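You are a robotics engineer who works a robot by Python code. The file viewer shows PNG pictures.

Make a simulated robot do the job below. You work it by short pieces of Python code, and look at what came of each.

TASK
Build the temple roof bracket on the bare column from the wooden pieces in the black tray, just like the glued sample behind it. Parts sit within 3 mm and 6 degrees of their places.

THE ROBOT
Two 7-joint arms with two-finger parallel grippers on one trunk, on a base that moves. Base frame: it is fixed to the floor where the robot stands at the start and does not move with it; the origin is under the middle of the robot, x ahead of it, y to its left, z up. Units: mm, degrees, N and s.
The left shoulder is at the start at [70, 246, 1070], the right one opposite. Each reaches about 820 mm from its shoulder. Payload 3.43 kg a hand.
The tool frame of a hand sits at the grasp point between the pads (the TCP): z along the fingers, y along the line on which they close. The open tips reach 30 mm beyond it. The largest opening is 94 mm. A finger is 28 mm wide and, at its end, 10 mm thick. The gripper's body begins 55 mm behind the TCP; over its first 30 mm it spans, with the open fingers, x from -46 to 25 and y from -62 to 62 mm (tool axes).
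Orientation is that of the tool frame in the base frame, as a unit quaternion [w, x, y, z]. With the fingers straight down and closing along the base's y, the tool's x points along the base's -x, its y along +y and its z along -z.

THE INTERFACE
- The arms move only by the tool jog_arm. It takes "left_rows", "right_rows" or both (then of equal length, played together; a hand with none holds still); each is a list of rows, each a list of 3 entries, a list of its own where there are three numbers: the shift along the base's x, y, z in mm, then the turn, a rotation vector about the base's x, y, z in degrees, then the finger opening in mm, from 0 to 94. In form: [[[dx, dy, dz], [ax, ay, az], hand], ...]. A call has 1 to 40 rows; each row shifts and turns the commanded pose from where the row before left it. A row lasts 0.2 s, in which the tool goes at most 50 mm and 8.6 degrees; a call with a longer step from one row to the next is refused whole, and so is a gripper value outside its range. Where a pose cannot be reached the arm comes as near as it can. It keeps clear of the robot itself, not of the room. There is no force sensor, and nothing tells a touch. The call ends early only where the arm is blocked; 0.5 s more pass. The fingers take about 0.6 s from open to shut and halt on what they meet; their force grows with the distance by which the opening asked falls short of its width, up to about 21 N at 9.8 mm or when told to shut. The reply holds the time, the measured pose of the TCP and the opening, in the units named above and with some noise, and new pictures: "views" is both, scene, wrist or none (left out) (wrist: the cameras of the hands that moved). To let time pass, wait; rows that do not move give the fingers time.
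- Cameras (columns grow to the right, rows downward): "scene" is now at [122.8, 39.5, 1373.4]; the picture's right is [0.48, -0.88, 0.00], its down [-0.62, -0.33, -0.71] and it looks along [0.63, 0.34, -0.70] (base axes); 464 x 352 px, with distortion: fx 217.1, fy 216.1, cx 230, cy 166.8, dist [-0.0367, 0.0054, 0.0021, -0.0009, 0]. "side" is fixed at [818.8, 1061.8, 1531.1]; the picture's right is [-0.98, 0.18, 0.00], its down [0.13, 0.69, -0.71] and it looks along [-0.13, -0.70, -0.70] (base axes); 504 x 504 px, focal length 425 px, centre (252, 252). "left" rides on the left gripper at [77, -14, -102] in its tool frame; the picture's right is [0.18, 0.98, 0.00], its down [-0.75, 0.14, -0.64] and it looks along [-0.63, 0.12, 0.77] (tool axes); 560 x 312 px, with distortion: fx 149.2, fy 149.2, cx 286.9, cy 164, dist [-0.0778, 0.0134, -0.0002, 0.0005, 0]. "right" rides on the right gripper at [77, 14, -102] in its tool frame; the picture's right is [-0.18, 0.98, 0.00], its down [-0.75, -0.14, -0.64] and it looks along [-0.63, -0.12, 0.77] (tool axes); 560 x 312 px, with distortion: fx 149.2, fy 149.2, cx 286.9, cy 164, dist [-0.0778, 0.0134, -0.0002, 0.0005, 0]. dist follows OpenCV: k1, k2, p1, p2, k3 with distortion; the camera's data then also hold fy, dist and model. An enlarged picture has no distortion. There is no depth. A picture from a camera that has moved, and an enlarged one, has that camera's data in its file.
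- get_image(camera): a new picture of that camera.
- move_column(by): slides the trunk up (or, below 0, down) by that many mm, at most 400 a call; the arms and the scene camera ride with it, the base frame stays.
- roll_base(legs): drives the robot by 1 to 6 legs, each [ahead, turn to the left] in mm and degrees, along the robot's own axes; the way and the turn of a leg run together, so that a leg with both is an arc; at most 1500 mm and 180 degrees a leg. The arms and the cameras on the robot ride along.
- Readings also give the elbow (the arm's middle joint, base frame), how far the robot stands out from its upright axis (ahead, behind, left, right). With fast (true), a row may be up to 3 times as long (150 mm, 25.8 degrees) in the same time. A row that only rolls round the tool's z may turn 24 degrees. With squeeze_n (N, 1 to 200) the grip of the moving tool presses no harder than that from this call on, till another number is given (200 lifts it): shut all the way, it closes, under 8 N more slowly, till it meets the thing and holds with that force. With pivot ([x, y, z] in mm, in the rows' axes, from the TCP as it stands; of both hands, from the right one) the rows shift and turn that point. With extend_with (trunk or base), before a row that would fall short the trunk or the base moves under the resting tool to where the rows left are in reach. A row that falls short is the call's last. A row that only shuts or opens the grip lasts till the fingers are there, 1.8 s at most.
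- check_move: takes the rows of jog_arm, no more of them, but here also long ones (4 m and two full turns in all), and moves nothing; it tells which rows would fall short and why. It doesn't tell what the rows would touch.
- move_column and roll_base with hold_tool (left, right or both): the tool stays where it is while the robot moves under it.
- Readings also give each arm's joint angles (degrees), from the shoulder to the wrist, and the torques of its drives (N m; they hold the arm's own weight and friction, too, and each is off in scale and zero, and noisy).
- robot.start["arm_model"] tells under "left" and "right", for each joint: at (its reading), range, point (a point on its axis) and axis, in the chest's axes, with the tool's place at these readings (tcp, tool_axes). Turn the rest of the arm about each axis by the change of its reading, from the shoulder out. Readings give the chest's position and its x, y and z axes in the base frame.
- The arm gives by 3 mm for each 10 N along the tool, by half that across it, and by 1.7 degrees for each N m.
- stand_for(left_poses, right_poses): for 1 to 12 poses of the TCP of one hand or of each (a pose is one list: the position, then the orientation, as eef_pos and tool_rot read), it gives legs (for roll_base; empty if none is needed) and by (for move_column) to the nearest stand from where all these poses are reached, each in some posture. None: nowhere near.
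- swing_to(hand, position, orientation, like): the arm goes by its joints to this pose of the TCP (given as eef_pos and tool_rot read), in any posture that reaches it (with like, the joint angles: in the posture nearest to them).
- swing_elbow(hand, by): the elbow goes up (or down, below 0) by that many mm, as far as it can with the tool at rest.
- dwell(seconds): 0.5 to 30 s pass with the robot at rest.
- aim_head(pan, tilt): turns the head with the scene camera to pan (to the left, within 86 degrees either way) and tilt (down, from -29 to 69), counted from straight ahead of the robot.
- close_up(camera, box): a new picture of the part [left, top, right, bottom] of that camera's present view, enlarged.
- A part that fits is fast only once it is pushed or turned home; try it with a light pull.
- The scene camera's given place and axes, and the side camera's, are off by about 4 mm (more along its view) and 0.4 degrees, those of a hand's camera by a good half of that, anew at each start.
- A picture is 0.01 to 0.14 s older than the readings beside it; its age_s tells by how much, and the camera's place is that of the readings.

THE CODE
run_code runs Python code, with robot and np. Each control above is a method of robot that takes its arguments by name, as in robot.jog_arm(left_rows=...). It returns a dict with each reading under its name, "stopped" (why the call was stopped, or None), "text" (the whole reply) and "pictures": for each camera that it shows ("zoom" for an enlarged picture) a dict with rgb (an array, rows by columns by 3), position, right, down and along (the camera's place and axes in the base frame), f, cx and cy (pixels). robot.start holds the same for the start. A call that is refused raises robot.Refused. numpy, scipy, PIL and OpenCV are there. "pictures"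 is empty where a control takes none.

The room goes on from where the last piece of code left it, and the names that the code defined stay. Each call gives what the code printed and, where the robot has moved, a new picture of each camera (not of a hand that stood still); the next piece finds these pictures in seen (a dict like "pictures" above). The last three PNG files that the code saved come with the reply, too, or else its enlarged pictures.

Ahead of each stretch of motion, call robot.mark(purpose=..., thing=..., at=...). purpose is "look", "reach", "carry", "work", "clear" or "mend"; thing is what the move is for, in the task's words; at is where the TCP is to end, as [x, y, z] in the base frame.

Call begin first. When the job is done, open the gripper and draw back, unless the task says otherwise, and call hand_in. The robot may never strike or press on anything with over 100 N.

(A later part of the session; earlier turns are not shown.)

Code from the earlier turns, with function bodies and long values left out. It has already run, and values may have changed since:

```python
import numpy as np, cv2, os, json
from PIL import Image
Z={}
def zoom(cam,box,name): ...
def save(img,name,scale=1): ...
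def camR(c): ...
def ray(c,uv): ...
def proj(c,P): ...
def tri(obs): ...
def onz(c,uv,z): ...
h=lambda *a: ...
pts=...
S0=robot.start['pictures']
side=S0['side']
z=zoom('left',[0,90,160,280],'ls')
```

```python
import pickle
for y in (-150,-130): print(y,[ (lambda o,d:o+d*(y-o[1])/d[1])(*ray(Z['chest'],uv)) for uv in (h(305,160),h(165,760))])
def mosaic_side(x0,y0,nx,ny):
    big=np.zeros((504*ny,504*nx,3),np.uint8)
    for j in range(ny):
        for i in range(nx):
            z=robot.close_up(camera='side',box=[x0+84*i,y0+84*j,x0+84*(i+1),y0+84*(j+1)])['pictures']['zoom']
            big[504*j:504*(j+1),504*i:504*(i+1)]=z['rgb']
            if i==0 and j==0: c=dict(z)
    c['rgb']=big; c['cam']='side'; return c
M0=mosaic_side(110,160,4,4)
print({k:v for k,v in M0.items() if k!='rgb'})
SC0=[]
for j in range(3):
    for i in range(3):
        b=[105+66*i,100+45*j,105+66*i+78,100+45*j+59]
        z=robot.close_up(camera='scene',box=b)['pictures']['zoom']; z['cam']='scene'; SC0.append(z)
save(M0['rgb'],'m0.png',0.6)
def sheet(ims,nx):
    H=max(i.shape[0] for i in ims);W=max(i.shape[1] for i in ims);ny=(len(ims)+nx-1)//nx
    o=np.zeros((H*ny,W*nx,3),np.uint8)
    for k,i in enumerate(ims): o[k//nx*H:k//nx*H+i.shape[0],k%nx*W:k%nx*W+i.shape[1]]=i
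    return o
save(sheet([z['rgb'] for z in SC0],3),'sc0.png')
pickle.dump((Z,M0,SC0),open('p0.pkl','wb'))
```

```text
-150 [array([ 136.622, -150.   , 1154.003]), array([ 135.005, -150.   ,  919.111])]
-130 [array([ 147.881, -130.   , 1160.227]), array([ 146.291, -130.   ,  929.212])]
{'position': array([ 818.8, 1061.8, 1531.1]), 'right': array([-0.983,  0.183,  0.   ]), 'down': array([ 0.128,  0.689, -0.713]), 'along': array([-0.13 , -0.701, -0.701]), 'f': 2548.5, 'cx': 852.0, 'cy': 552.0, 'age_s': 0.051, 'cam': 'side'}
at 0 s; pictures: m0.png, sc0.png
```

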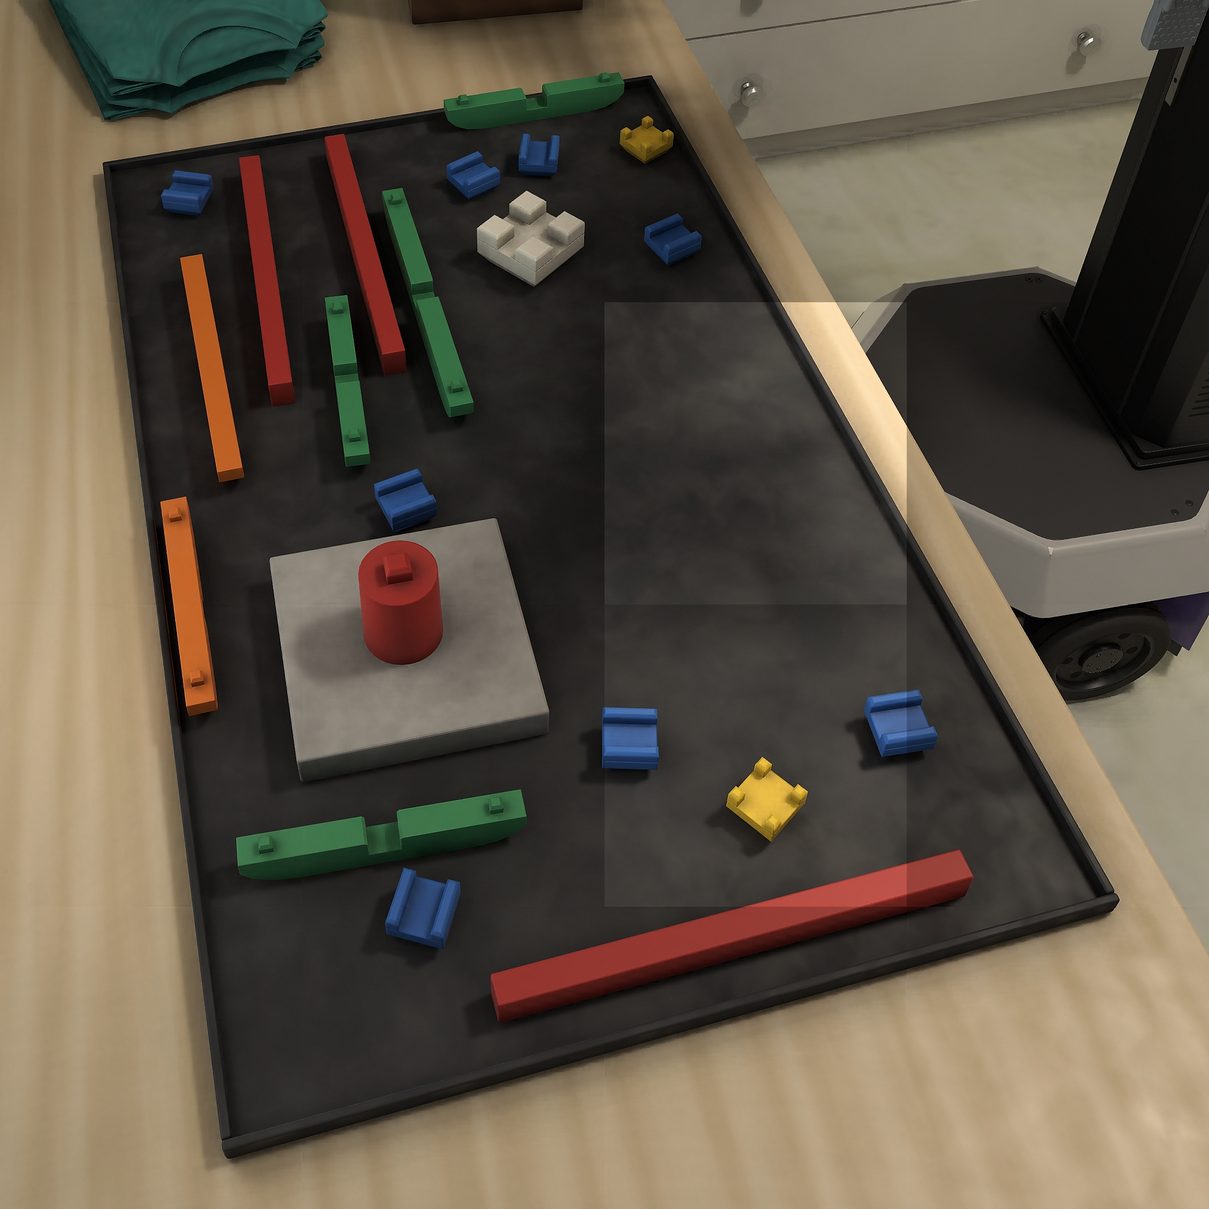

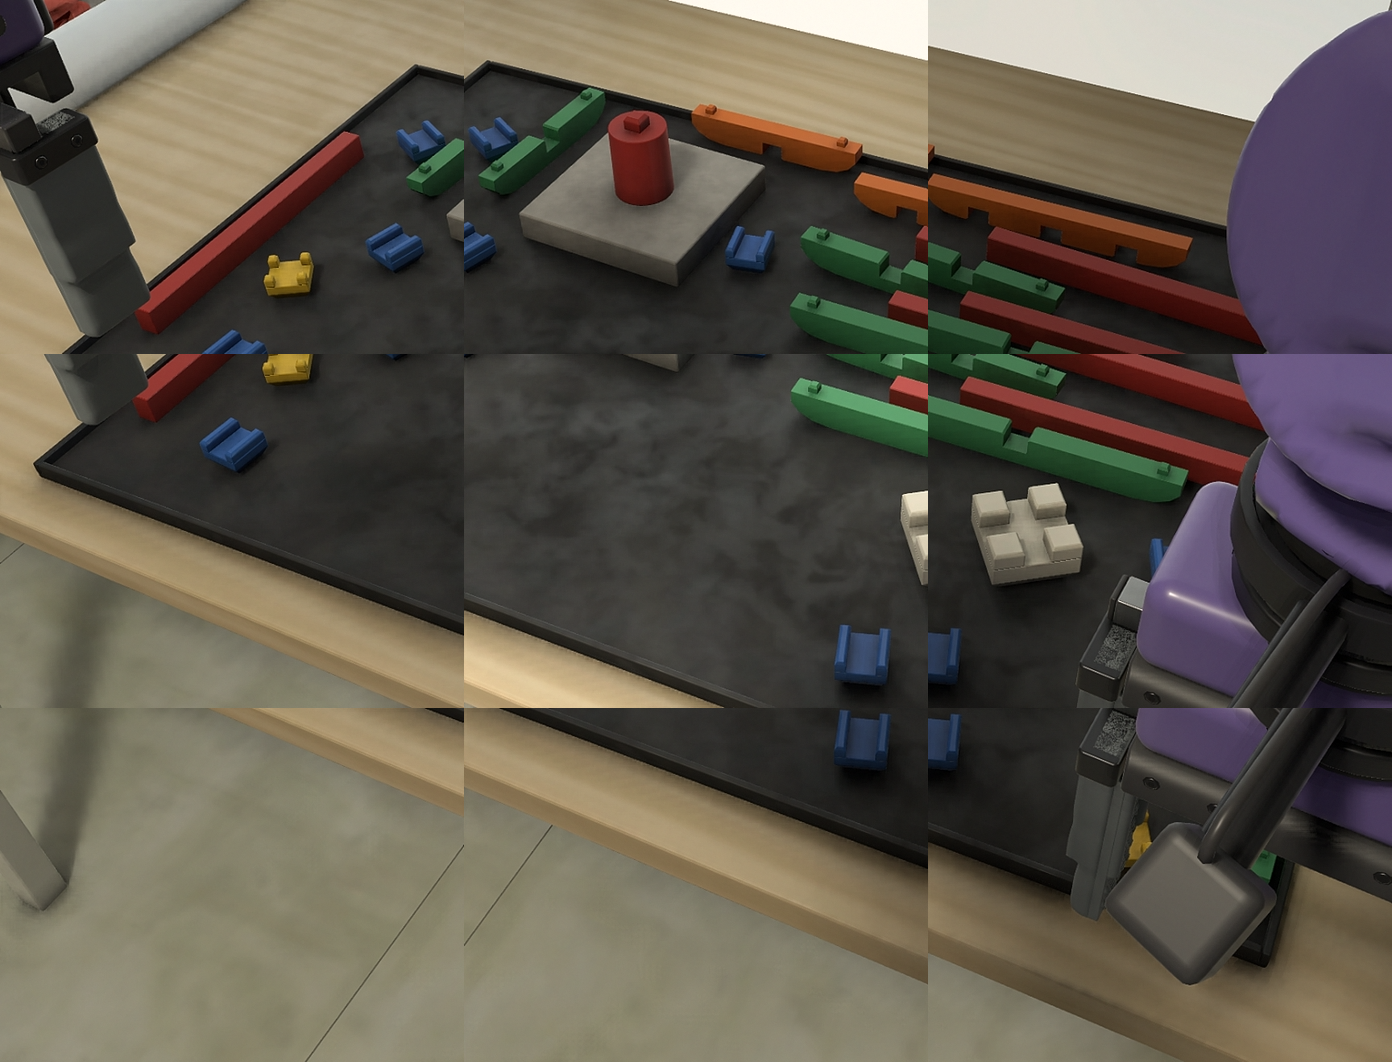

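```python
def crop(c,u,v,w,hh=None,s=4):
    hh=hh or w
    x0=int(u-w/2);y0=int(v-hh/2)
    im=np.array(Image.fromarray(c['rgb']).crop((x0,y0,x0+w,y0+hh)).resize((w*s,hh*s),Image.BICUBIC))
    return im
def gam(im,g=0.7): return (255*(im/255.)**g).astype(np.uint8)
k=1/0.6
ims=[crop(M0,u*k,v*k,150,s=4) for u,v in [(539,155),(423,908),(647,140),(767,800)]]
save(gam(sheet(ims,2)),'a.png')
ims=[crop(M0,531*k,238*k,200,s=3),crop(M0,400*k,590*k,200,s=3),crop(M0,480*k,110*k,150,s=4),crop(M0,385*k,835*k,150,s=4)]
save(gam(sheet(ims,2)),'b.png')
ims=[crop(SC0[4],400,300,100,s=6),crop(SC0[0],290,275,100,s=6),crop(SC0[5],100,180,150,s=4),crop(SC0[1],310,140,200,s=3)]
save(gam(sheet(ims,2)),'c.png')
```

```text
at 0 s; pictures: a.png, b.png, c.png
```

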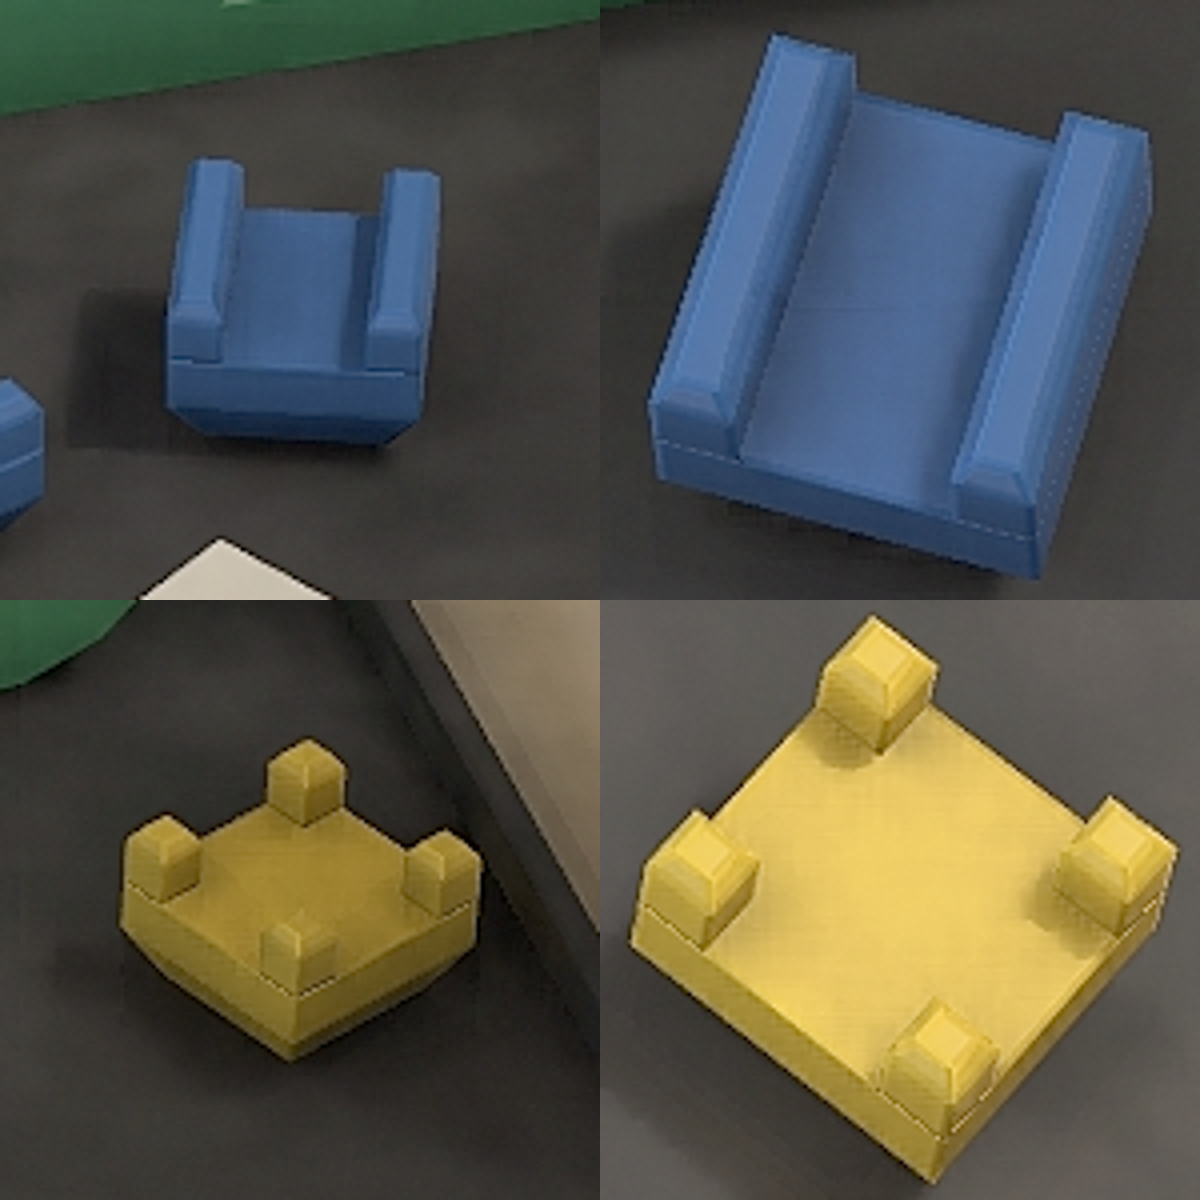

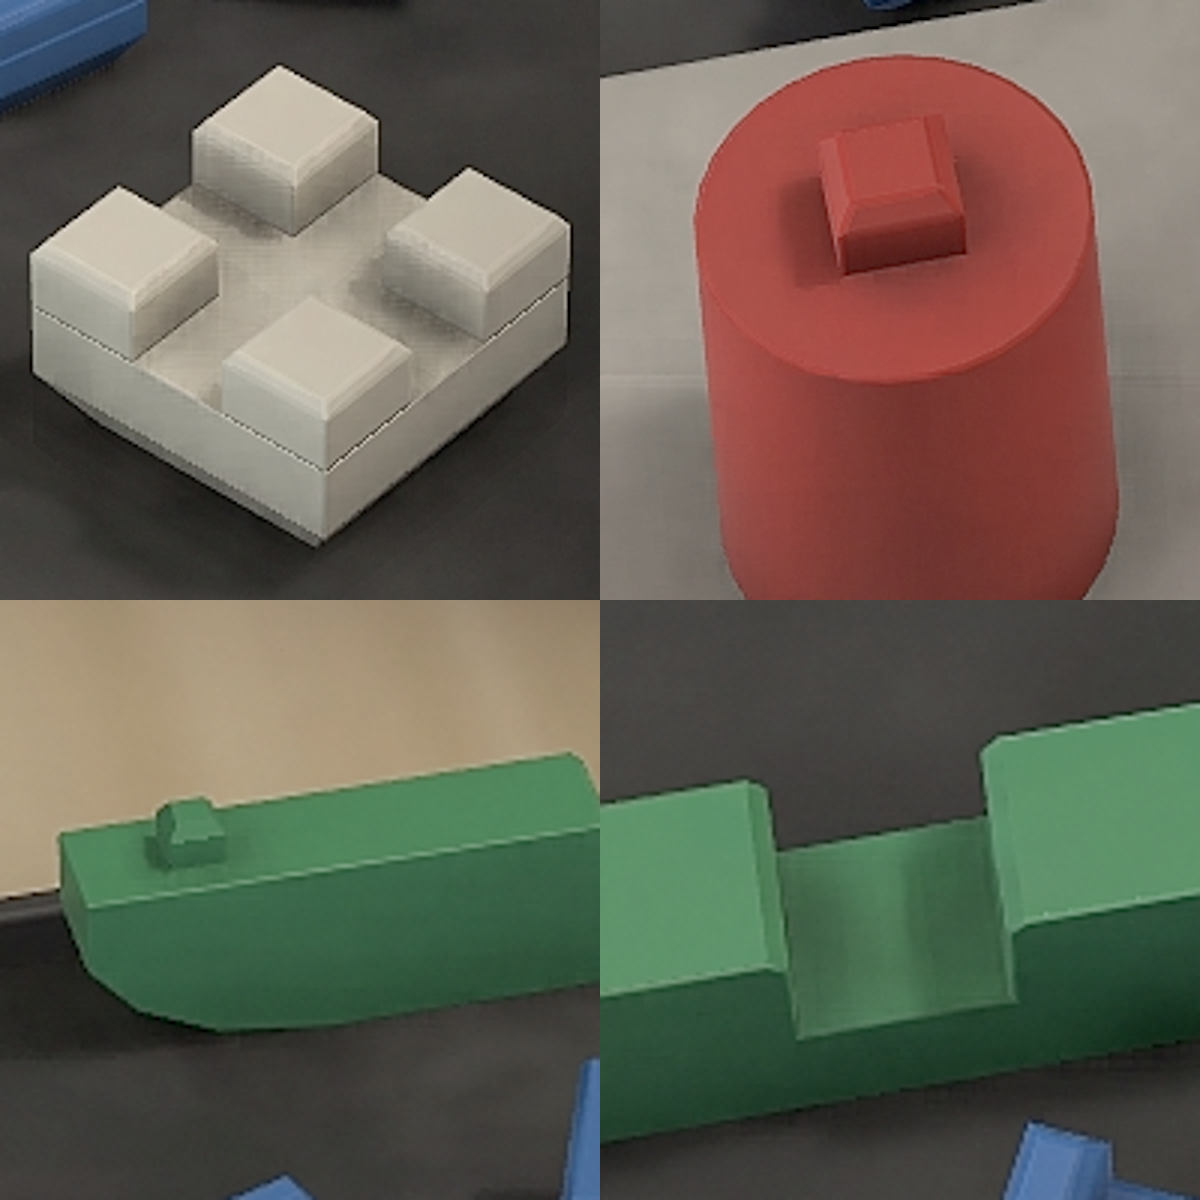

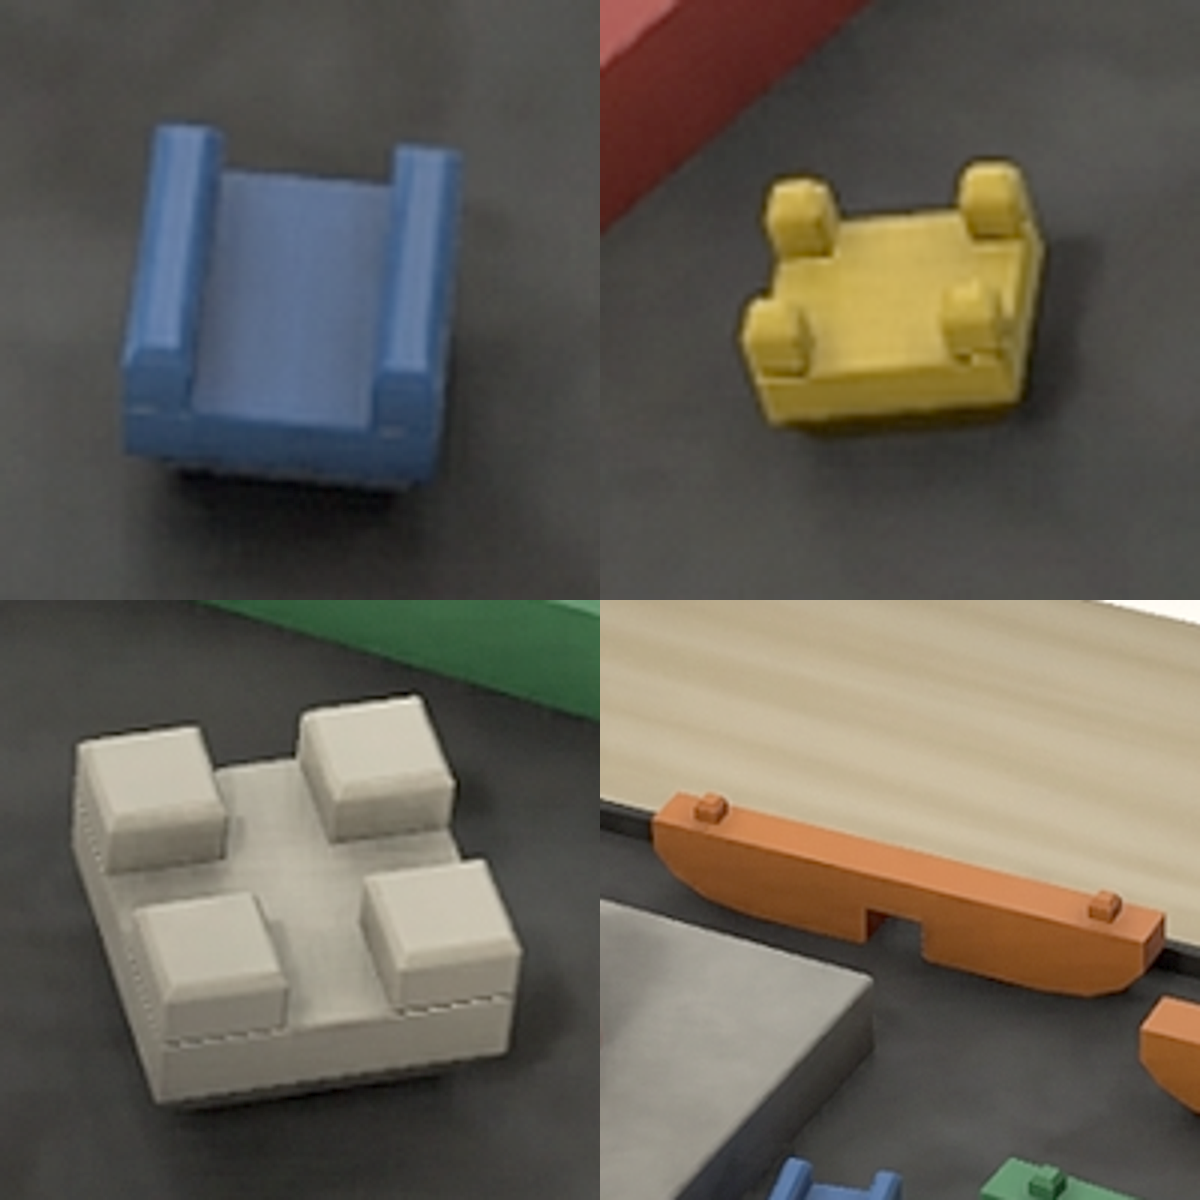

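```python
lib=r'''
import numpy as np, cv2
from PIL import Image
from scipy.spatial import ConvexHull
from scipy.spatial.transform import Rotation as Rot
from scipy.ndimage import map_coordinates, gaussian_filter
D=dict(W=16.,H=24.,nw=8.6,nd=12.,nc=1.2,e0=9.,d1=5.,h1=7.5,d2=14.,h2=2.,d3=26.,
  L_GS=124.,L_GM=150.,L_GL=190.,L_OS=136.,L_OL=190.,p_GS=48.,p_GM=61.,p_GL=81.,p_OS=54.,q=3.2,qh=5.,qc=1.2,
  RL=230.,RW=16.,RH=20.,
  ba=14.,bb=14.,bt=3.,bz1=6.,bz2=12.,bz3=19.,bs=8.6,bc=1.3,
  wa=24.,wt=6.,wz1=10.,wz2=20.,wz3=30.,ws=8.6,wc=1.3,
  cr=20.,ch=78.,cq=6.,cqh=8.,cqc=1.7,pa=70.,ph=20.,
  fw=14.,ft=10.,fz=30.)
def box(x0,x1,y0,y1,z0,z1): return np.array([[x,y,z] for z in(z0,z1) for x in(x0,x1) for y in(y0,y1)],float)
def rect(x0,x1,y0,y1,z): return [[x,y,z] for x in(x0,x1) for y in(y0,y1)]
def cbox(x0,x1,y0,y1,z0,z1,c): return np.array(rect(x0,x1,y0,y1,z0)+rect(x0,x1,y0,y1,z1-c)+rect(x0+c,x1-c,y0+c,y1-c,z1),float)
def prism(pr,W): return np.array([[x,y,z] for y in(-W/2,W/2) for x,z in pr],float)
def build(k,D):
    P=[]
    if k[0] in 'GO':
        L=D['L_'+k]/2;H=D['H'];W=D['W'];n=D['nw'];c=D['nc']
        end=[(L,H),(L,H-D['e0']),(L-D['d1'],D['h1']),(L-D['d2'],D['h2']),(L-D['d3'],0)]
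        for s in(1,-1):
            m=lambda pr:prism([(s*x,z) for x,z in pr],W)
            if k[0]=='G': P.append(m(end+[(n,0),(n,H-c),(n+c,H)]))
            elif k=='OS': P.append(m(end+[(n+c,0),(n,c),(n,H)]))
            else:
                p=D['p_OS'];P.append(m(end+[(p+n+c,0),(p+n,c),(p+n,H)]))
                P.append(m([(p-n,H),(p-n,c),(p-n-c,0),(n+c,0),(n,c),(n,H)]))
                P.append(box(s*(p-n),s*(p+n),-W/2,W/2,D['nd'],H))
            if k!='OL':
                p=s*D['p_'+k];q=D['q'];P.append(cbox(p-q,p+q,-q,q,H,H+D['qh'],D['qc']))
        P.append(box(-n,n,-W/2,W/2,0,H-D['nd']) if k[0]=='G' else box(-n,n,-W/2,W/2,D['nd'],H))
    elif k=='R': P=[box(-D['RL']/2,D['RL']/2,-D['RW']/2,D['RW']/2,0,D['RH'])]
    elif k in('B','Y','W'):
        u='w' if k=='W' else 'b'
        a=D[u+'a'];b=D['bb'] if k=='B' else a;t=D[u+'t'];z1,z2,z3=[D[u+'z%d'%i] for i in(1,2,3)];s=D[u+'s'];c=D[u+'c']
        P.append(np.array(rect(-a+t,a-t,-b+t,b-t,0)+rect(-a,a,-b,b,z1)+rect(-a,a,-b,b,z2),float))
        for y in((s,b),(-b,-s)):
            for x in([(-a,a)] if k=='B' else [(s,a),(-a,-s)]): P.append(cbox(*x,*y,z2,z3,c))
    elif k=='C':
        th=np.arange(48)*np.pi/24
        P.append(np.array([[D['cr']*np.cos(t),D['cr']*np.sin(t),z] for z in(D['ph'],D['ch']) for t in th]))
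        q=D['cq'];P.append(cbox(-q,q,-q,q,D['ch'],D['ch']+D['cqh'],D['cqc']))
    elif k=='P': P=[box(-D['pa'],D['pa'],-D['pa'],D['pa'],0,D['ph'])]
    else: P=EXTRA[k](D)
    return P
EXTRA={}
TOPO={}
def planes(V):
    h=ConvexHull(V);E=[]
    for e in h.equations:
        if not any(np.abs(e-f).max()<1e-5 for f in E):E.append(e)
    return np.array(E)
def topo(k):
    if k not in TOPO:
        ed=[];o=0
        for V in build(k,D):
            E=planes(V);on=np.abs(V@E[:,:3].T+E[:,3])<1e-5
            for i in range(len(V)):
                for j in range(i):
                    if (on[i]&on[j]).sum()>=2: ed.append((o+i,o+j))
            o+=len(V)
        TOPO[k]=np.array(ed)
    return TOPO[k]
_pc={}
def kplanes(k,D):
    P=build(k,D);key=(k,np.concatenate(P).round(4).tobytes())
    if key not in _pc:
        if len(_pc)>300:_pc.clear()
        V=np.concatenate(P);c=(V.max(0)+V.min(0))/2
        _pc[key]=([planes(V) for V in P],c,np.linalg.norm(V-c,axis=1).max())
    return _pc[key]
def cast(o,d,objs,D):
    n=len(d);T=np.full(n,1e9);I=np.full(n,-1);N=np.zeros((n,3))
    for idx,(k,M) in enumerate(objs):
        PL,c,r=kplanes(k,D)
        ol=M[:3,:3].T@(o-M[:3,3]);dl=d@M[:3,:3]
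        v=c-ol;sel=np.nonzero(v@v-(dl@v)**2<=r*r)[0]
        if not len(sel):continue
        dl=dl[sel]
        for E in PL:
            den=dl@E[:,:3].T;num=-(E[:,:3]@ol+E[:,3])
            t=num/np.where(np.abs(den)<1e-12,1e-12,den)
            te=np.where(den<0,t,-1e9);tx=np.where(den>=0,t,1e9).min(1)
            j=te.argmax(1);te=te.max(1)
            hit=(te<tx+1e-7)&(te>0)&(te<T[sel])
            s=sel[hit];T[s]=te[hit];I[s]=idx;N[s]=E[j[hit],:3]@M[:3,:3].T
    return T,I,N
def TT(p=(0,0,0),rv=(0,0,0)):
    M=np.eye(4);M[:3,:3]=Rot.from_rotvec(np.radians(rv)).as_matrix();M[:3,3]=p;return M
def pose(x,y,z,yaw,rx=0,ry=0):
    M=np.eye(4);M[:3,:3]=Rot.from_euler('xyz',[rx,ry,yaw],degrees=True).as_matrix();M[:3,3]=x,y,z;return M
def unpose(M):
    e=Rot.from_matrix(M[:3,:3]).as_euler('xyz',degrees=True);return np.array([*M[:3,3],e[2],e[0],e[1]])
inv=np.linalg.inv
def camT(c):
    R=np.array([c['right'],c['down'],c['along']],float).T
    u,s,v=np.linalg.svd(R);M=np.eye(4);M[:3,:3]=u@v;M[:3,3]=c['position'];return M
def app(M,P): return P@M[:3,:3].T+M[:3,3]
def pj(c,C,P):
    Q=(P-C[:3,3])@C[:3,:3];return Q[:,:2]/Q[:,2:]*c['f']+[c['cx'],c['cy']]
def rays(c,C,uv):
    d=np.c_[(uv-[c['cx'],c['cy']])/c['f'],np.ones(len(uv))]@C[:3,:3].T;return d/np.linalg.norm(d,axis=1)[:,None]
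def samples(c,C,objs,idx,D,step=4.,ang=22,margin=4):
    k,M=objs[idx];V=app(M,np.concatenate(build(k,D)));ed=topo(k)
    if ((V-C[:3,3])@C[:3,2]).min()<5: return None
    U=pj(c,C,V);Hh,Ww=c['rgb'].shape[:2]
    if U[:,0].max()<0 or U[:,1].max()<0 or U[:,0].min()>Ww or U[:,1].min()>Hh: return None
    ei=[];ts=[]
    for e,(i,j) in enumerate(ed):
        L=np.linalg.norm(U[i]-U[j]);n=int((L-3)/step)
        if n<1:
            if k=='C' and L>2.5:n=1
            else: continue
        n=min(n,200);t=(np.arange(n)+.5)/n
        if L>8:t=(1.5+t*(L-3))/L
        ei+=[e]*n;ts+=list(t)
    if not ei:return None
    ei=np.array(ei);t=np.array(ts)[:,None];i,j=ed[ei].T
    P=V[i]*(1-t)+V[j]*t;u=pj(c,C,P);tg=U[j]-U[i];tg/=np.linalg.norm(tg,axis=1)[:,None];nr=np.c_[-tg[:,1],tg[:,0]]
    ok=(u[:,0]>margin)&(u[:,1]>margin)&(u[:,0]<Ww-margin)&(u[:,1]<Hh-margin)
    if not ok.any():return None
    ei,t,i,j,P,u,tg,nr=[a[ok] for a in(ei,t,i,j,P,u,tg,nr)]
    o=C[:3,3];dist=np.linalg.norm(P-o,axis=1);eps=0.03*c['f']/dist[:,None]
    Ta,Ia,Na=cast(o,rays(c,C,u+eps*nr),objs,D);Tb,Ib,Nb=cast(o,rays(c,C,u-eps*nr),objs,D)
    va=(Ia==idx)&(np.abs(Ta-dist)<.6);vb=(Ib==idx)&(np.abs(Tb-dist)<.6)
    vis=(va|vb)&(np.minimum(Ta,Tb)>dist-.8)
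    sil=Ia!=Ib;cr=(Na*Nb).sum(1)<np.cos(np.radians(ang));jump=np.abs(Ta-Tb)>2
    ok=vis&(sil|cr|jump)
    flip=(Ia==idx)&sil;nr[flip]*=-1
    other=np.where(flip,Ib,Ia)
    s=dict(e=ei,t=t,i=i,j=j,u=u,tg=tg,n=nr,sil=sil,other=other,dist=dist,cos=(Na*Nb).sum(1))
    s={a:b[ok] for a,b in s.items()}
    return s if ok.any() else None
CH=dict(G=(-.6,1,-.4),O=(1,-.2,-.8),R=(1,-.5,-.5),C=(1,-.5,-.5),B=(-.85,-.15,1),Y=(.55,.45,-1),W=(.4,.4,.4))
def search(c,s,k,objs,rng):
    if 'flt' not in c: c['flt']=gaussian_filter(c['rgb'].astype(np.float32),(.7,.7,0))
    im=c['flt'];off=np.arange(-rng-1,rng+1.01,.5);al=np.array([-1.5,0,1.5])
    pts=s['u'][:,None,None,:]+off[None,:,None,None]*s['n'][:,None,None,:]+al[None,None,:,None]*s['tg'][:,None,None,:]-.5
    pr=np.stack([map_coordinates(im[:,:,ch],[pts[...,1],pts[...,0]],order=1,mode='nearest').mean(2) for ch in range(3)],-1)
    g=pr[:,2:]-pr[:,:-2];off=off[1:-1];mag=np.linalg.norm(g,axis=2)/1.7
    if k[0] in CH:
        ch=np.array(CH[k[0]]);gc=-(g@ch)
        same=np.array([o>=0 and CH.get(objs[o][0][0])==CH[k[0]] for o in s['other']])
        us=s['sil']&~same
        mag[us]=np.maximum(gc[us],0)
    pk=np.zeros_like(mag,bool);pk[:,1:-1]=(mag[:,1:-1]>=mag[:,:-2])&(mag[:,1:-1]>mag[:,2:])
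    sc=np.where(pk,mag*np.exp(-.5*(off/(.6*rng))**2),0);j=sc.argmax(1);r=np.arange(len(j));j=np.clip(j,1,len(off)-2)
    a,b,cc=mag[r,j-1],mag[r,j],mag[r,j+1];dd=np.clip(.5*(a-cc)/np.minimum(a-2*b+cc,-1e-6),-1,1)
    o=off[j]+.5*dd;ok=(sc[r,j]>0)&(b>2.0)
    s['m']=s['u']+o[:,None]*s['n'];s['w']=np.clip(b/10,0,1)*np.where(s['sil'],1,.7)*ok;s['o']=o
    return s
def draw(c,C,objs,D,which=None,scale=2,g=.75,box=None):
    im=(255*(c['rgb']/255.)**g).astype(np.uint8);x0=y0=0
    if box is not None:
        x0,y0,x1,y1=[int(v) for v in box];im=np.array(Image.fromarray(im).crop((x0,y0,x1,y1)))
    im=cv2.resize(im,None,fx=scale,fy=scale,interpolation=cv2.INTER_CUBIC)
    for idx in (range(len(objs)) if which is None else which):
        s=samples(c,C,objs,idx,D,step=max(1.5,5./scale),margin=0)
        if s is None:continue
        for u,sl in zip((s['u']-[x0,y0])*scale-.5,s['sil']):
            cv2.circle(im,(int(round(u[0]*8)),int(round(u[1]*8))),6,(255,255,255) if sl else (255,90,255),-1,cv2.LINE_AA,3)
    return im
class Prob:
    """X: dict of parameter arrays; views: (pic, camfn, camdeps, [(kind, posefn, deps, use)])"""
    def __init__(s,X,free,views,priors,dims=()):
        s.X=X;s.free=list(free);s.views=views;s.priors=priors;s.dims=list(dims);s.sig=1.
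    def assoc(s,rng,step=4.,silonly=False):
        s.A=[]
        for vi,(c,cf,cd,ob) in enumerate(s.views):
            C=cf(s.X);objs=[(k,pf(s.X)) for k,pf,_,_ in ob]
            for idx,(k,pf,pd,use) in enumerate(ob):
                if not use:continue
                a=samples(c,C,objs,idx,D,step=step*c.get('st',1))
                if a is None:continue
                r=rng(c,a) if callable(rng) else rng
                a=search(c,a,k,objs,r);ok=a['w']>0
                if silonly: ok&=a['sil']
                if ok.sum()<3:continue
                a={q:v[ok] for q,v in a.items()};a['w']=a['w']*use*c.get('wt',1);s.A.append((vi,idx,a,r))
    def solve(s,its=2,cs=None):
        ix={};n=0
        for k in s.free: ix[k]=n;n+=len(s.X[k])
        for k in s.dims: ix['D'+k]=n;n+=1
        for it in range(its):
            Hm=np.eye(n)*1e-6;g=np.zeros(n);s.stat=[];dV={}
            for vi,idx,a,r in s.A:
                c,cf,cd,ob=s.views[vi];k,pf,pd,_=ob[idx]
                if k not in dV:
                    V=np.concatenate(build(k,D));dd={}
                    for q in s.dims:
                        D2=dict(D);D2[q]+=.01;d=np.concatenate(build(k,D2))-V
                        if np.abs(d).max()>0:dd[q]=d
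                    dV[k]=(V,dd)
                V,dd=dV[k];lp=lambda V:V[a['i']]*(1-a['t'])+V[a['j']]*a['t']
                P=lp(V);C=cf(s.X);M=pf(s.X)
                res=lambda C,M,P:((pj(c,C,app(M,P))-a['m'])*a['n']).sum(1)
                r0=res(C,M,P);J=[];cols=[]
                for q in set(cd)|set(pd):
                    if q not in ix:continue
                    for m in range(len(s.X[q])):
                        s.X[q][m]+=.01
                        J.append((res(cf(s.X) if q in cd else C,pf(s.X) if q in pd else M,P)-r0)/.01);cols.append(ix[q]+m)
                        s.X[q][m]-=.01
                for q,d in dd.items(): J.append((res(C,M,lp(V+d))-r0)/.01);cols.append(ix['D'+q])
                cc=cs or max(.7,r/4);w=a['w']/(1+(r0/cc)**2)/s.sig**2
                s.stat.append((vi,idx,k,len(r0),np.median(np.abs(r0)),np.mean(np.abs(r0)<1)))
                a['r']=r0
                if not J:continue
                J=np.array(J).T;Hm[np.ix_(cols,cols)]+=J.T@(J*w[:,None]);g[cols]+=J.T@(w*r0)
            for q,(mu,sg) in s.priors.items():
                if q not in ix:continue
                v=np.array([D[q[1:]]]) if q not in s.X else s.X[q]
                sl=np.arange(len(v))+ix[q];w=np.ones(len(v))/np.array(sg,float)**2
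                Hm[sl,sl]+=w;g[sl]+=w*(v-mu)
            dx=-np.linalg.solve(Hm,g)
            for k in s.free: s.X[k]+=dx[ix[k]:ix[k]+len(s.X[k])]
            for k in s.dims: D[k]+=dx[ix['D'+k]]
        sd=np.sqrt(np.diag(np.linalg.inv(Hm)))
        s.sd={k:sd[ix[k]:ix[k]+len(s.X[k])] for k in s.free};s.sd.update({'D'+k:sd[ix['D'+k]] for k in s.dims})
    def run(s,rngs,**kw):
        for r in rngs: s.assoc(r,**kw);s.solve()
        return s
    def show(s,vi,**kw):
        c,cf,cd,ob=s.views[vi];return draw(c,cf(s.X),[(k,pf(s.X)) for k,pf,_,_ in ob],D,**kw)
'''
open('vis.py','w').write(lib); exec(lib)
k=1/0.6
def two(a,b,z):
    p=onz(M0,np.array(a)*k,z);q=onz(M0,np.array(b)*k,z);m=(p+q)/2
    return np.array([m[0],m[1],np.degrees(np.arctan2(*(q-p)[[1,0]]))]),np.linalg.norm(q-p)
zf=767
init=dict(GM1=((446,104),(624,77),24),GL=((393,190),(460,405),24),GS=((337,297),(358,456),24),GM2=((238,846),(523,800),24),
 OL=((192,256),(231,471),24),OS=((174,499),(202,702),24),R1=((250,157),(282,385),20),R2=((335,136),(394,353),20),R3=((495,983),(967,862),20))
X={}
for n,(a,b,z) in init.items():
    X[n],L=two(a,b,zf+z);print(n,X[n],L)
# blocks: midpoints of the two slot ends at ear-top level
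kk=k
initb=dict(B1=((168,185),(208,189)),B2=((454,175),(491,161)),B3=((541,135),(537,155)),B4=((653,238),(690,224)),B5=((383,497),(426,482)),B6=((604,728),(657,729)),B7=((873,714),(927,707)),B8=((435,876),(414,927)),
 Y1=((634,137),(660,125)),Y2=((752,808),(782,778)),W=((505,240),(555,208)))
for n,(a,b) in initb.items():
    X[n],L=two(a,b,zf+(30 if n=='W' else 19));print(n,X[n],L)
X['C']=np.array([788,549,2.]);X['zf']=np.array([767.])
KIND={n:(n[:2] if n[0] in 'GO' else n[0]) for n in X if n!='zf'}
objs=[(KIND[n],pose(X[n][0],X[n][1],zf,X[n][2])) for n in KIND]+[('P',pose(788,549,zf,2))]
save(draw(M0,camT(M0),objs,D,scale=1,box=(150,100,1750,1750)),'a.png')
```

```text
GM1 [ 609.383   47.271 -176.128] 151.56665610387267
GL [734.222 268.632  93.662] 229.87248799653182
GS [796.828 340.027  89.206] 150.17392511791297
GM2 [813.831 667.83  179.407] 148.96679507872594
OL [886.545 307.556  94.554] 211.29265044914905
OS [908.617 503.683  94.292] 149.27432850763864
R1 [843.539 213.895  91.256] 251.9522081721051
R2 [770.495 198.391  93.391] 250.88751812215727
R3 [ 645.941  750.374 -176.201] 249.45985766501985
B1 [895.585 115.345 160.698] 31.86493417672939
B2 [ 676.524  132.27  -159.059] 33.467791265057116
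B3 [619.87  113.043  71.73 ] 26.08489997858012
B4 [ 543.2    233.481 -161.533] 32.87674124987964
B5 [ 772.037  443.722 -165.809] 29.109090382042183
B6 [672.658 634.766 168.24 ] 29.11333604652742
B7 [522.873 651.16  177.646] 31.09434078860333
B8 [798.003 711.345  59.78 ] 28.23414734389528
Y1 [ 531.104  111.02  -154.603] 26.99563279970161
Y2 [ 610.407  685.647 -146.541] 25.06592017178998
W [ 647.68   218.829 -146.268] 51.95275904836896
at 0 s; pictures: a.png
```

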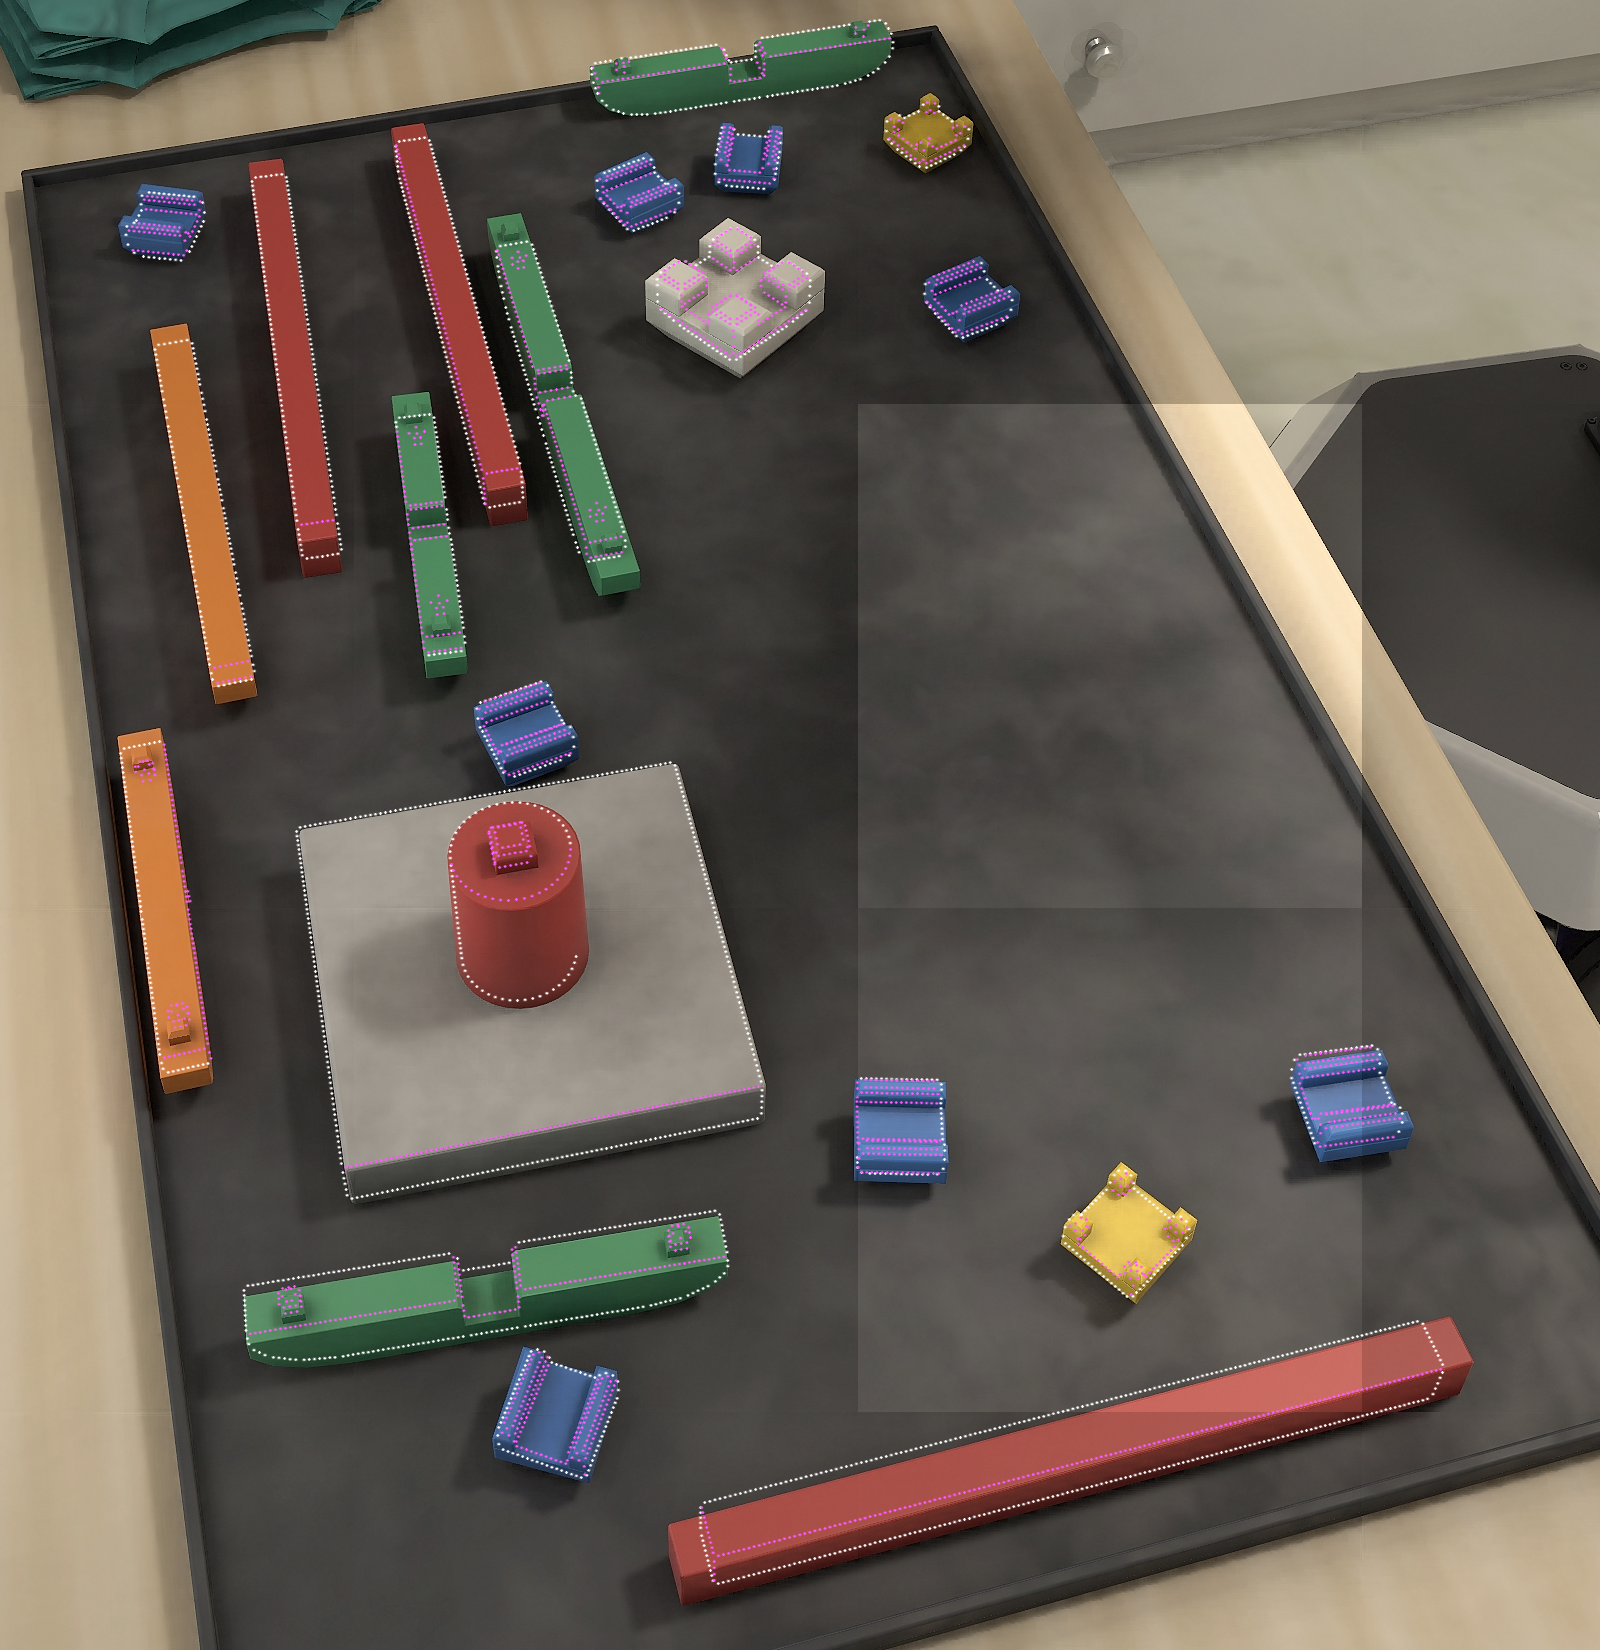

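```python
D.update(L_GS=150.,L_GM=150.,L_GL=230.,L_OS=150.,L_OL=211.,p_GS=62.,p_GM=62.,p_GL=102.,p_OS=62.,RL=250.,wa=28.,ba=15.,bb=15.,cr=22.,cq=7.,bz3=20.)
X['W']=np.array([647.5,222,-146.]);X['P']=np.array([788.,549,2.])
KIND['P']='P'
X['side']=np.zeros(6);X['scene']=np.zeros(6);X['left']=np.zeros(6);X['right']=np.zeros(6)
def camfn(c):
    T0=camT(c);n=c['cam']
    return (lambda X:T0@TT(X[n][:3],X[n][3:])),[n]
def flat(n): return (lambda X:pose(X[n][0],X[n][1],X['zf'][0],X[n][2]))
def trayobs(names,skip=()): return [(KIND[n],flat(n),[n,'zf'],0 if n in skip else (0.3 if n=='P' else 1)) for n in names]
names=list(KIND)
cp=([0]*6,[3,3,4,.35,.35,.35])
views=[(M0,*camfn(M0),trayobs(names))]
pr=Prob(X,names,views,{})
pr.run([10,8,6],silonly=True)
dims=[k for k in D if k[0]!='f']
pr=Prob(X,names,views,{'D'+k:(D[k],1.5) for k in dims},dims)
pr.run([6,5,4,3])
print({k:round(v,2) for k,v in D.items()})
hid=['GM1','Y1','B1','B2','B3']
views+=[(c,*camfn(c),trayobs(names,hid)) for c in (SC0[0],SC0[1],SC0[2],SC0[3],SC0[4],SC0[5])]
pr=Prob(X,['scene'],views[1:],{'scene':cp}); pr.run([12,8,6,4],silonly=True);print(X['scene'])
save(sheet([pr.show(i,scale=1.5) for i in (0,1,2,5)],2),'a.png')
```

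```text
{'W': np.float64(15.91), 'H': np.float64(23.34), 'nw': np.float64(8.53), 'nd': np.float64(12.05), 'nc': np.float64(1.43), 'e0': np.float64(9.9), 'd1': np.float64(5.75), 'h1': np.float64(7.3), 'd2': np.float64(14.44), 'h2': np.float64(2.49), 'd3': np.float64(26.9), 'L_GS': np.float64(150.56), 'L_GM': np.float64(149.97), 'L_GL': np.float64(231.1), 'L_OS': np.float64(150.26), 'L_OL': np.float64(210.77), 'p_GS': np.float64(60.29), 'p_GM': np.float64(60.97), 'p_GL': np.float64(100.56), 'p_OS': np.float64(63.04), 'q': np.float64(3.35), 'qh': np.float64(5.06), 'qc': np.float64(1.03), 'RL': np.float64(249.96), 'RW': np.float64(15.69), 'RH': np.float64(21.13), 'ba': np.float64(15.03), 'bb': np.float64(15.01), 'bt': np.float64(3.93), 'bz1': np.float64(6.78), 'bz2': np.float64(13.7), 'bz3': np.float64(21.57), 'bs': np.float64(8.54), 'bc': np.float64(1.56), 'wa': np.float64(28.35), 'wt': np.float64(6.11), 'wz1': np.float64(9.63), 'wz2': np.float64(22.46), 'wz3': np.float64(32.44), 'ws': np.float64(8.45), 'wc': np.float64(-0.12), 'cr': np.float64(22.19), 'ch': np.float64(77.98), 'cq': np.float64(6.91), 'cqh': np.float64(9.37), 'cqc': np.float64(1.81), 'pa': np.float64(70.18), 'ph': np.float64(21.11), 'fw': 14.0, 'ft': 10.0, 'fz': 30.0}
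[ 2.931 -0.414 -4.26  -0.115 -0.241  0.095]
at 0 s; pictures: a.png
```

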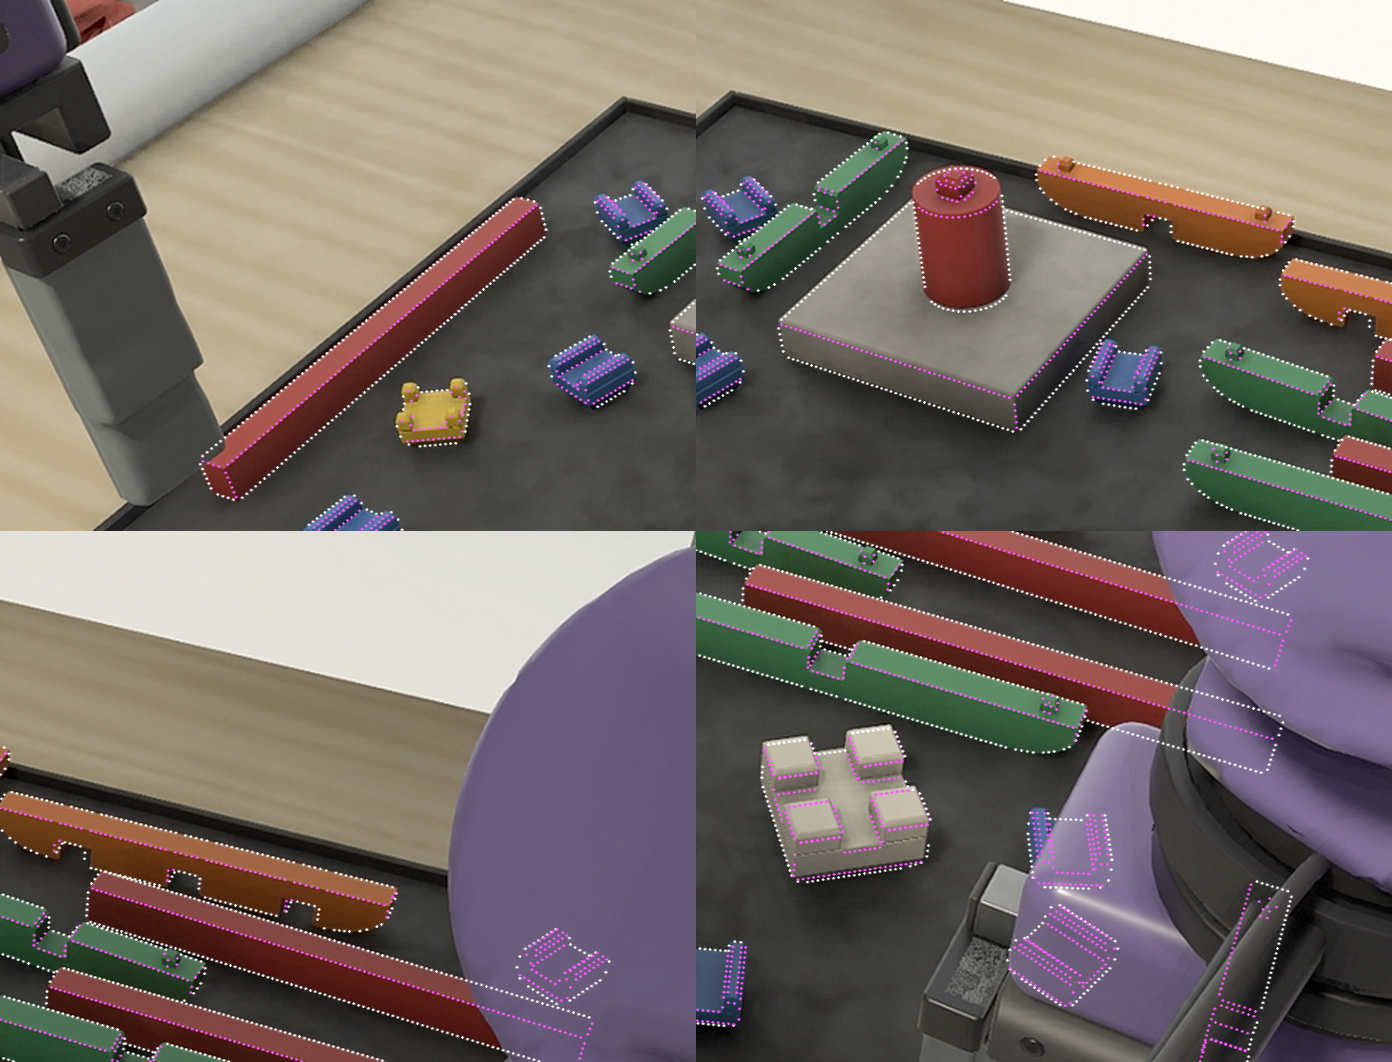

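```python
D.update(wc=1.5,wz3=34.,p_OS=61.,p_GS=61.,p_GL=101.)
dims=[k for k in D if k[0]!='f' and k not in('wc',)]
pri={'D'+k:(D[k],1.) for k in dims}; pri.update(side=cp,scene=cp)
pr=Prob(X,names+['side','scene','zf'],views,pri,dims)
pr.run([5,4,3,3,2.5,2.5])
print({k:round(float(v),2) for k,v in D.items()})
for n in X: print(n,X[n],pr.sd.get(n))
def around(c,C,p,w):
    u=pj(c,C,np.array([p],float))[0];return (u[0]-w/2,u[1]-w/2,u[0]+w/2,u[1]+w/2)
Cs=views[0][1](X)
ims=[pr.show(0,scale=500/w,box=around(M0,Cs,[*X[n][:2],X['zf'][0]+dz],w)) for n,dz,w in [('W',15,200),('B3',10,100),('B8',10,125),('Y1',10,100),('Y2',10,125),('C',70,200),('GM1',12,250),('GS',12,250),('OS',12,500)]]
save(sheet(ims,3),'a.png')
```

```text
{'W': 15.96, 'H': 23.42, 'nw': 8.56, 'nd': 12.17, 'nc': 1.4, 'e0': 9.94, 'd1': 5.95, 'h1': 7.15, 'd2': 14.69, 'h2': 2.33, 'd3': 27.31, 'L_GS': 150.34, 'L_GM': 150.26, 'L_GL': 230.62, 'L_OS': 150.25, 'L_OL': 210.43, 'p_GS': 60.19, 'p_GM': 60.18, 'p_GL': 100.36, 'p_OS': 60.16, 'q': 3.49, 'qh': 5.64, 'qc': 1.41, 'RL': 250.38, 'RW': 15.73, 'RH': 21.2, 'ba': 15.06, 'bb': 15.03, 'bt': 3.97, 'bz1': 6.74, 'bz2': 13.65, 'bz3': 21.59, 'bs': 8.53, 'bc': 1.59, 'wa': 28.21, 'wt': 6.77, 'wz1': 10.7, 'wz2': 23.54, 'wz3': 35.19, 'ws': 8.33, 'wc': 1.5, 'cr': 22.15, 'ch': 79.58, 'cq': 6.92, 'cqh': 9.53, 'cqc': 1.93, 'pa': 70.1, 'ph': 22.37, 'fw': 14.0, 'ft': 10.0, 'fz': 30.0}
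GM1 [ 611.514   50.127 -175.665] [2.718 2.484 0.185]
GL [734.7   269.358  94.137] [2.461 2.486 0.159]
GS [798.371 340.205  89.271] [2.419 2.537 0.163]
GM2 [815.174 671.434 179.952] [2.333 2.56  0.16 ]
OL [888.448 307.851  94.585] [2.485 2.658 0.159]
OS [910.594 505.006  94.141] [2.383 2.666 0.161]
R1 [845.41  215.753  91.19 ] [2.557 2.627 0.159]
R2 [771.843 200.777  93.498] [2.547 2.546 0.158]
R3 [ 647.338  754.529 -175.598] [2.317 2.424 0.158]
B1 [897.901 115.934 158.077] [2.704 2.74  0.495]
B2 [ 677.325  135.764 -154.866] [2.606 2.487 0.524]
B3 [621.402 119.007  74.076] [2.619 2.457 0.479]
B4 [ 543.254  237.48  -158.463] [2.464 2.362 0.346]
B5 [ 773.057  448.803 -164.956] [2.342 2.495 0.29 ]
B6 [674.128 638.934 167.391] [2.282 2.414 0.259]
B7 [523.595 657.189 179.115] [2.271 2.331 0.243]
B8 [799.973 713.734  64.336] [2.34  2.553 0.225]
Y1 [ 532.707  115.893 -150.54 ] [2.62  2.414 0.479]
Y2 [ 610.542  687.771 -143.805] [2.282 2.38  0.238]
W [ 649.259  226.85  -140.977] [2.485 2.426 0.184]
C [788.294 553.184   2.376] [2.312 2.513 1.039]
zf [763.57] [2.609]
P [788.14  553.187   2.036] [2.315 2.513 0.165]
side [-0.292  0.549  0.116 -0.166 -0.022  0.011] [2.675 2.434 2.72  0.022 0.114 0.113]
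scene [ 0.08  -0.004 -1.103 -0.158 -0.139  0.099] [2.66  2.476 2.645 0.022 0.113 0.111]
left [0. 0. 0. 0. 0. 0.] None
right [0. 0. 0. 0. 0. 0.] None
at 0 s; pictures: a.png
```

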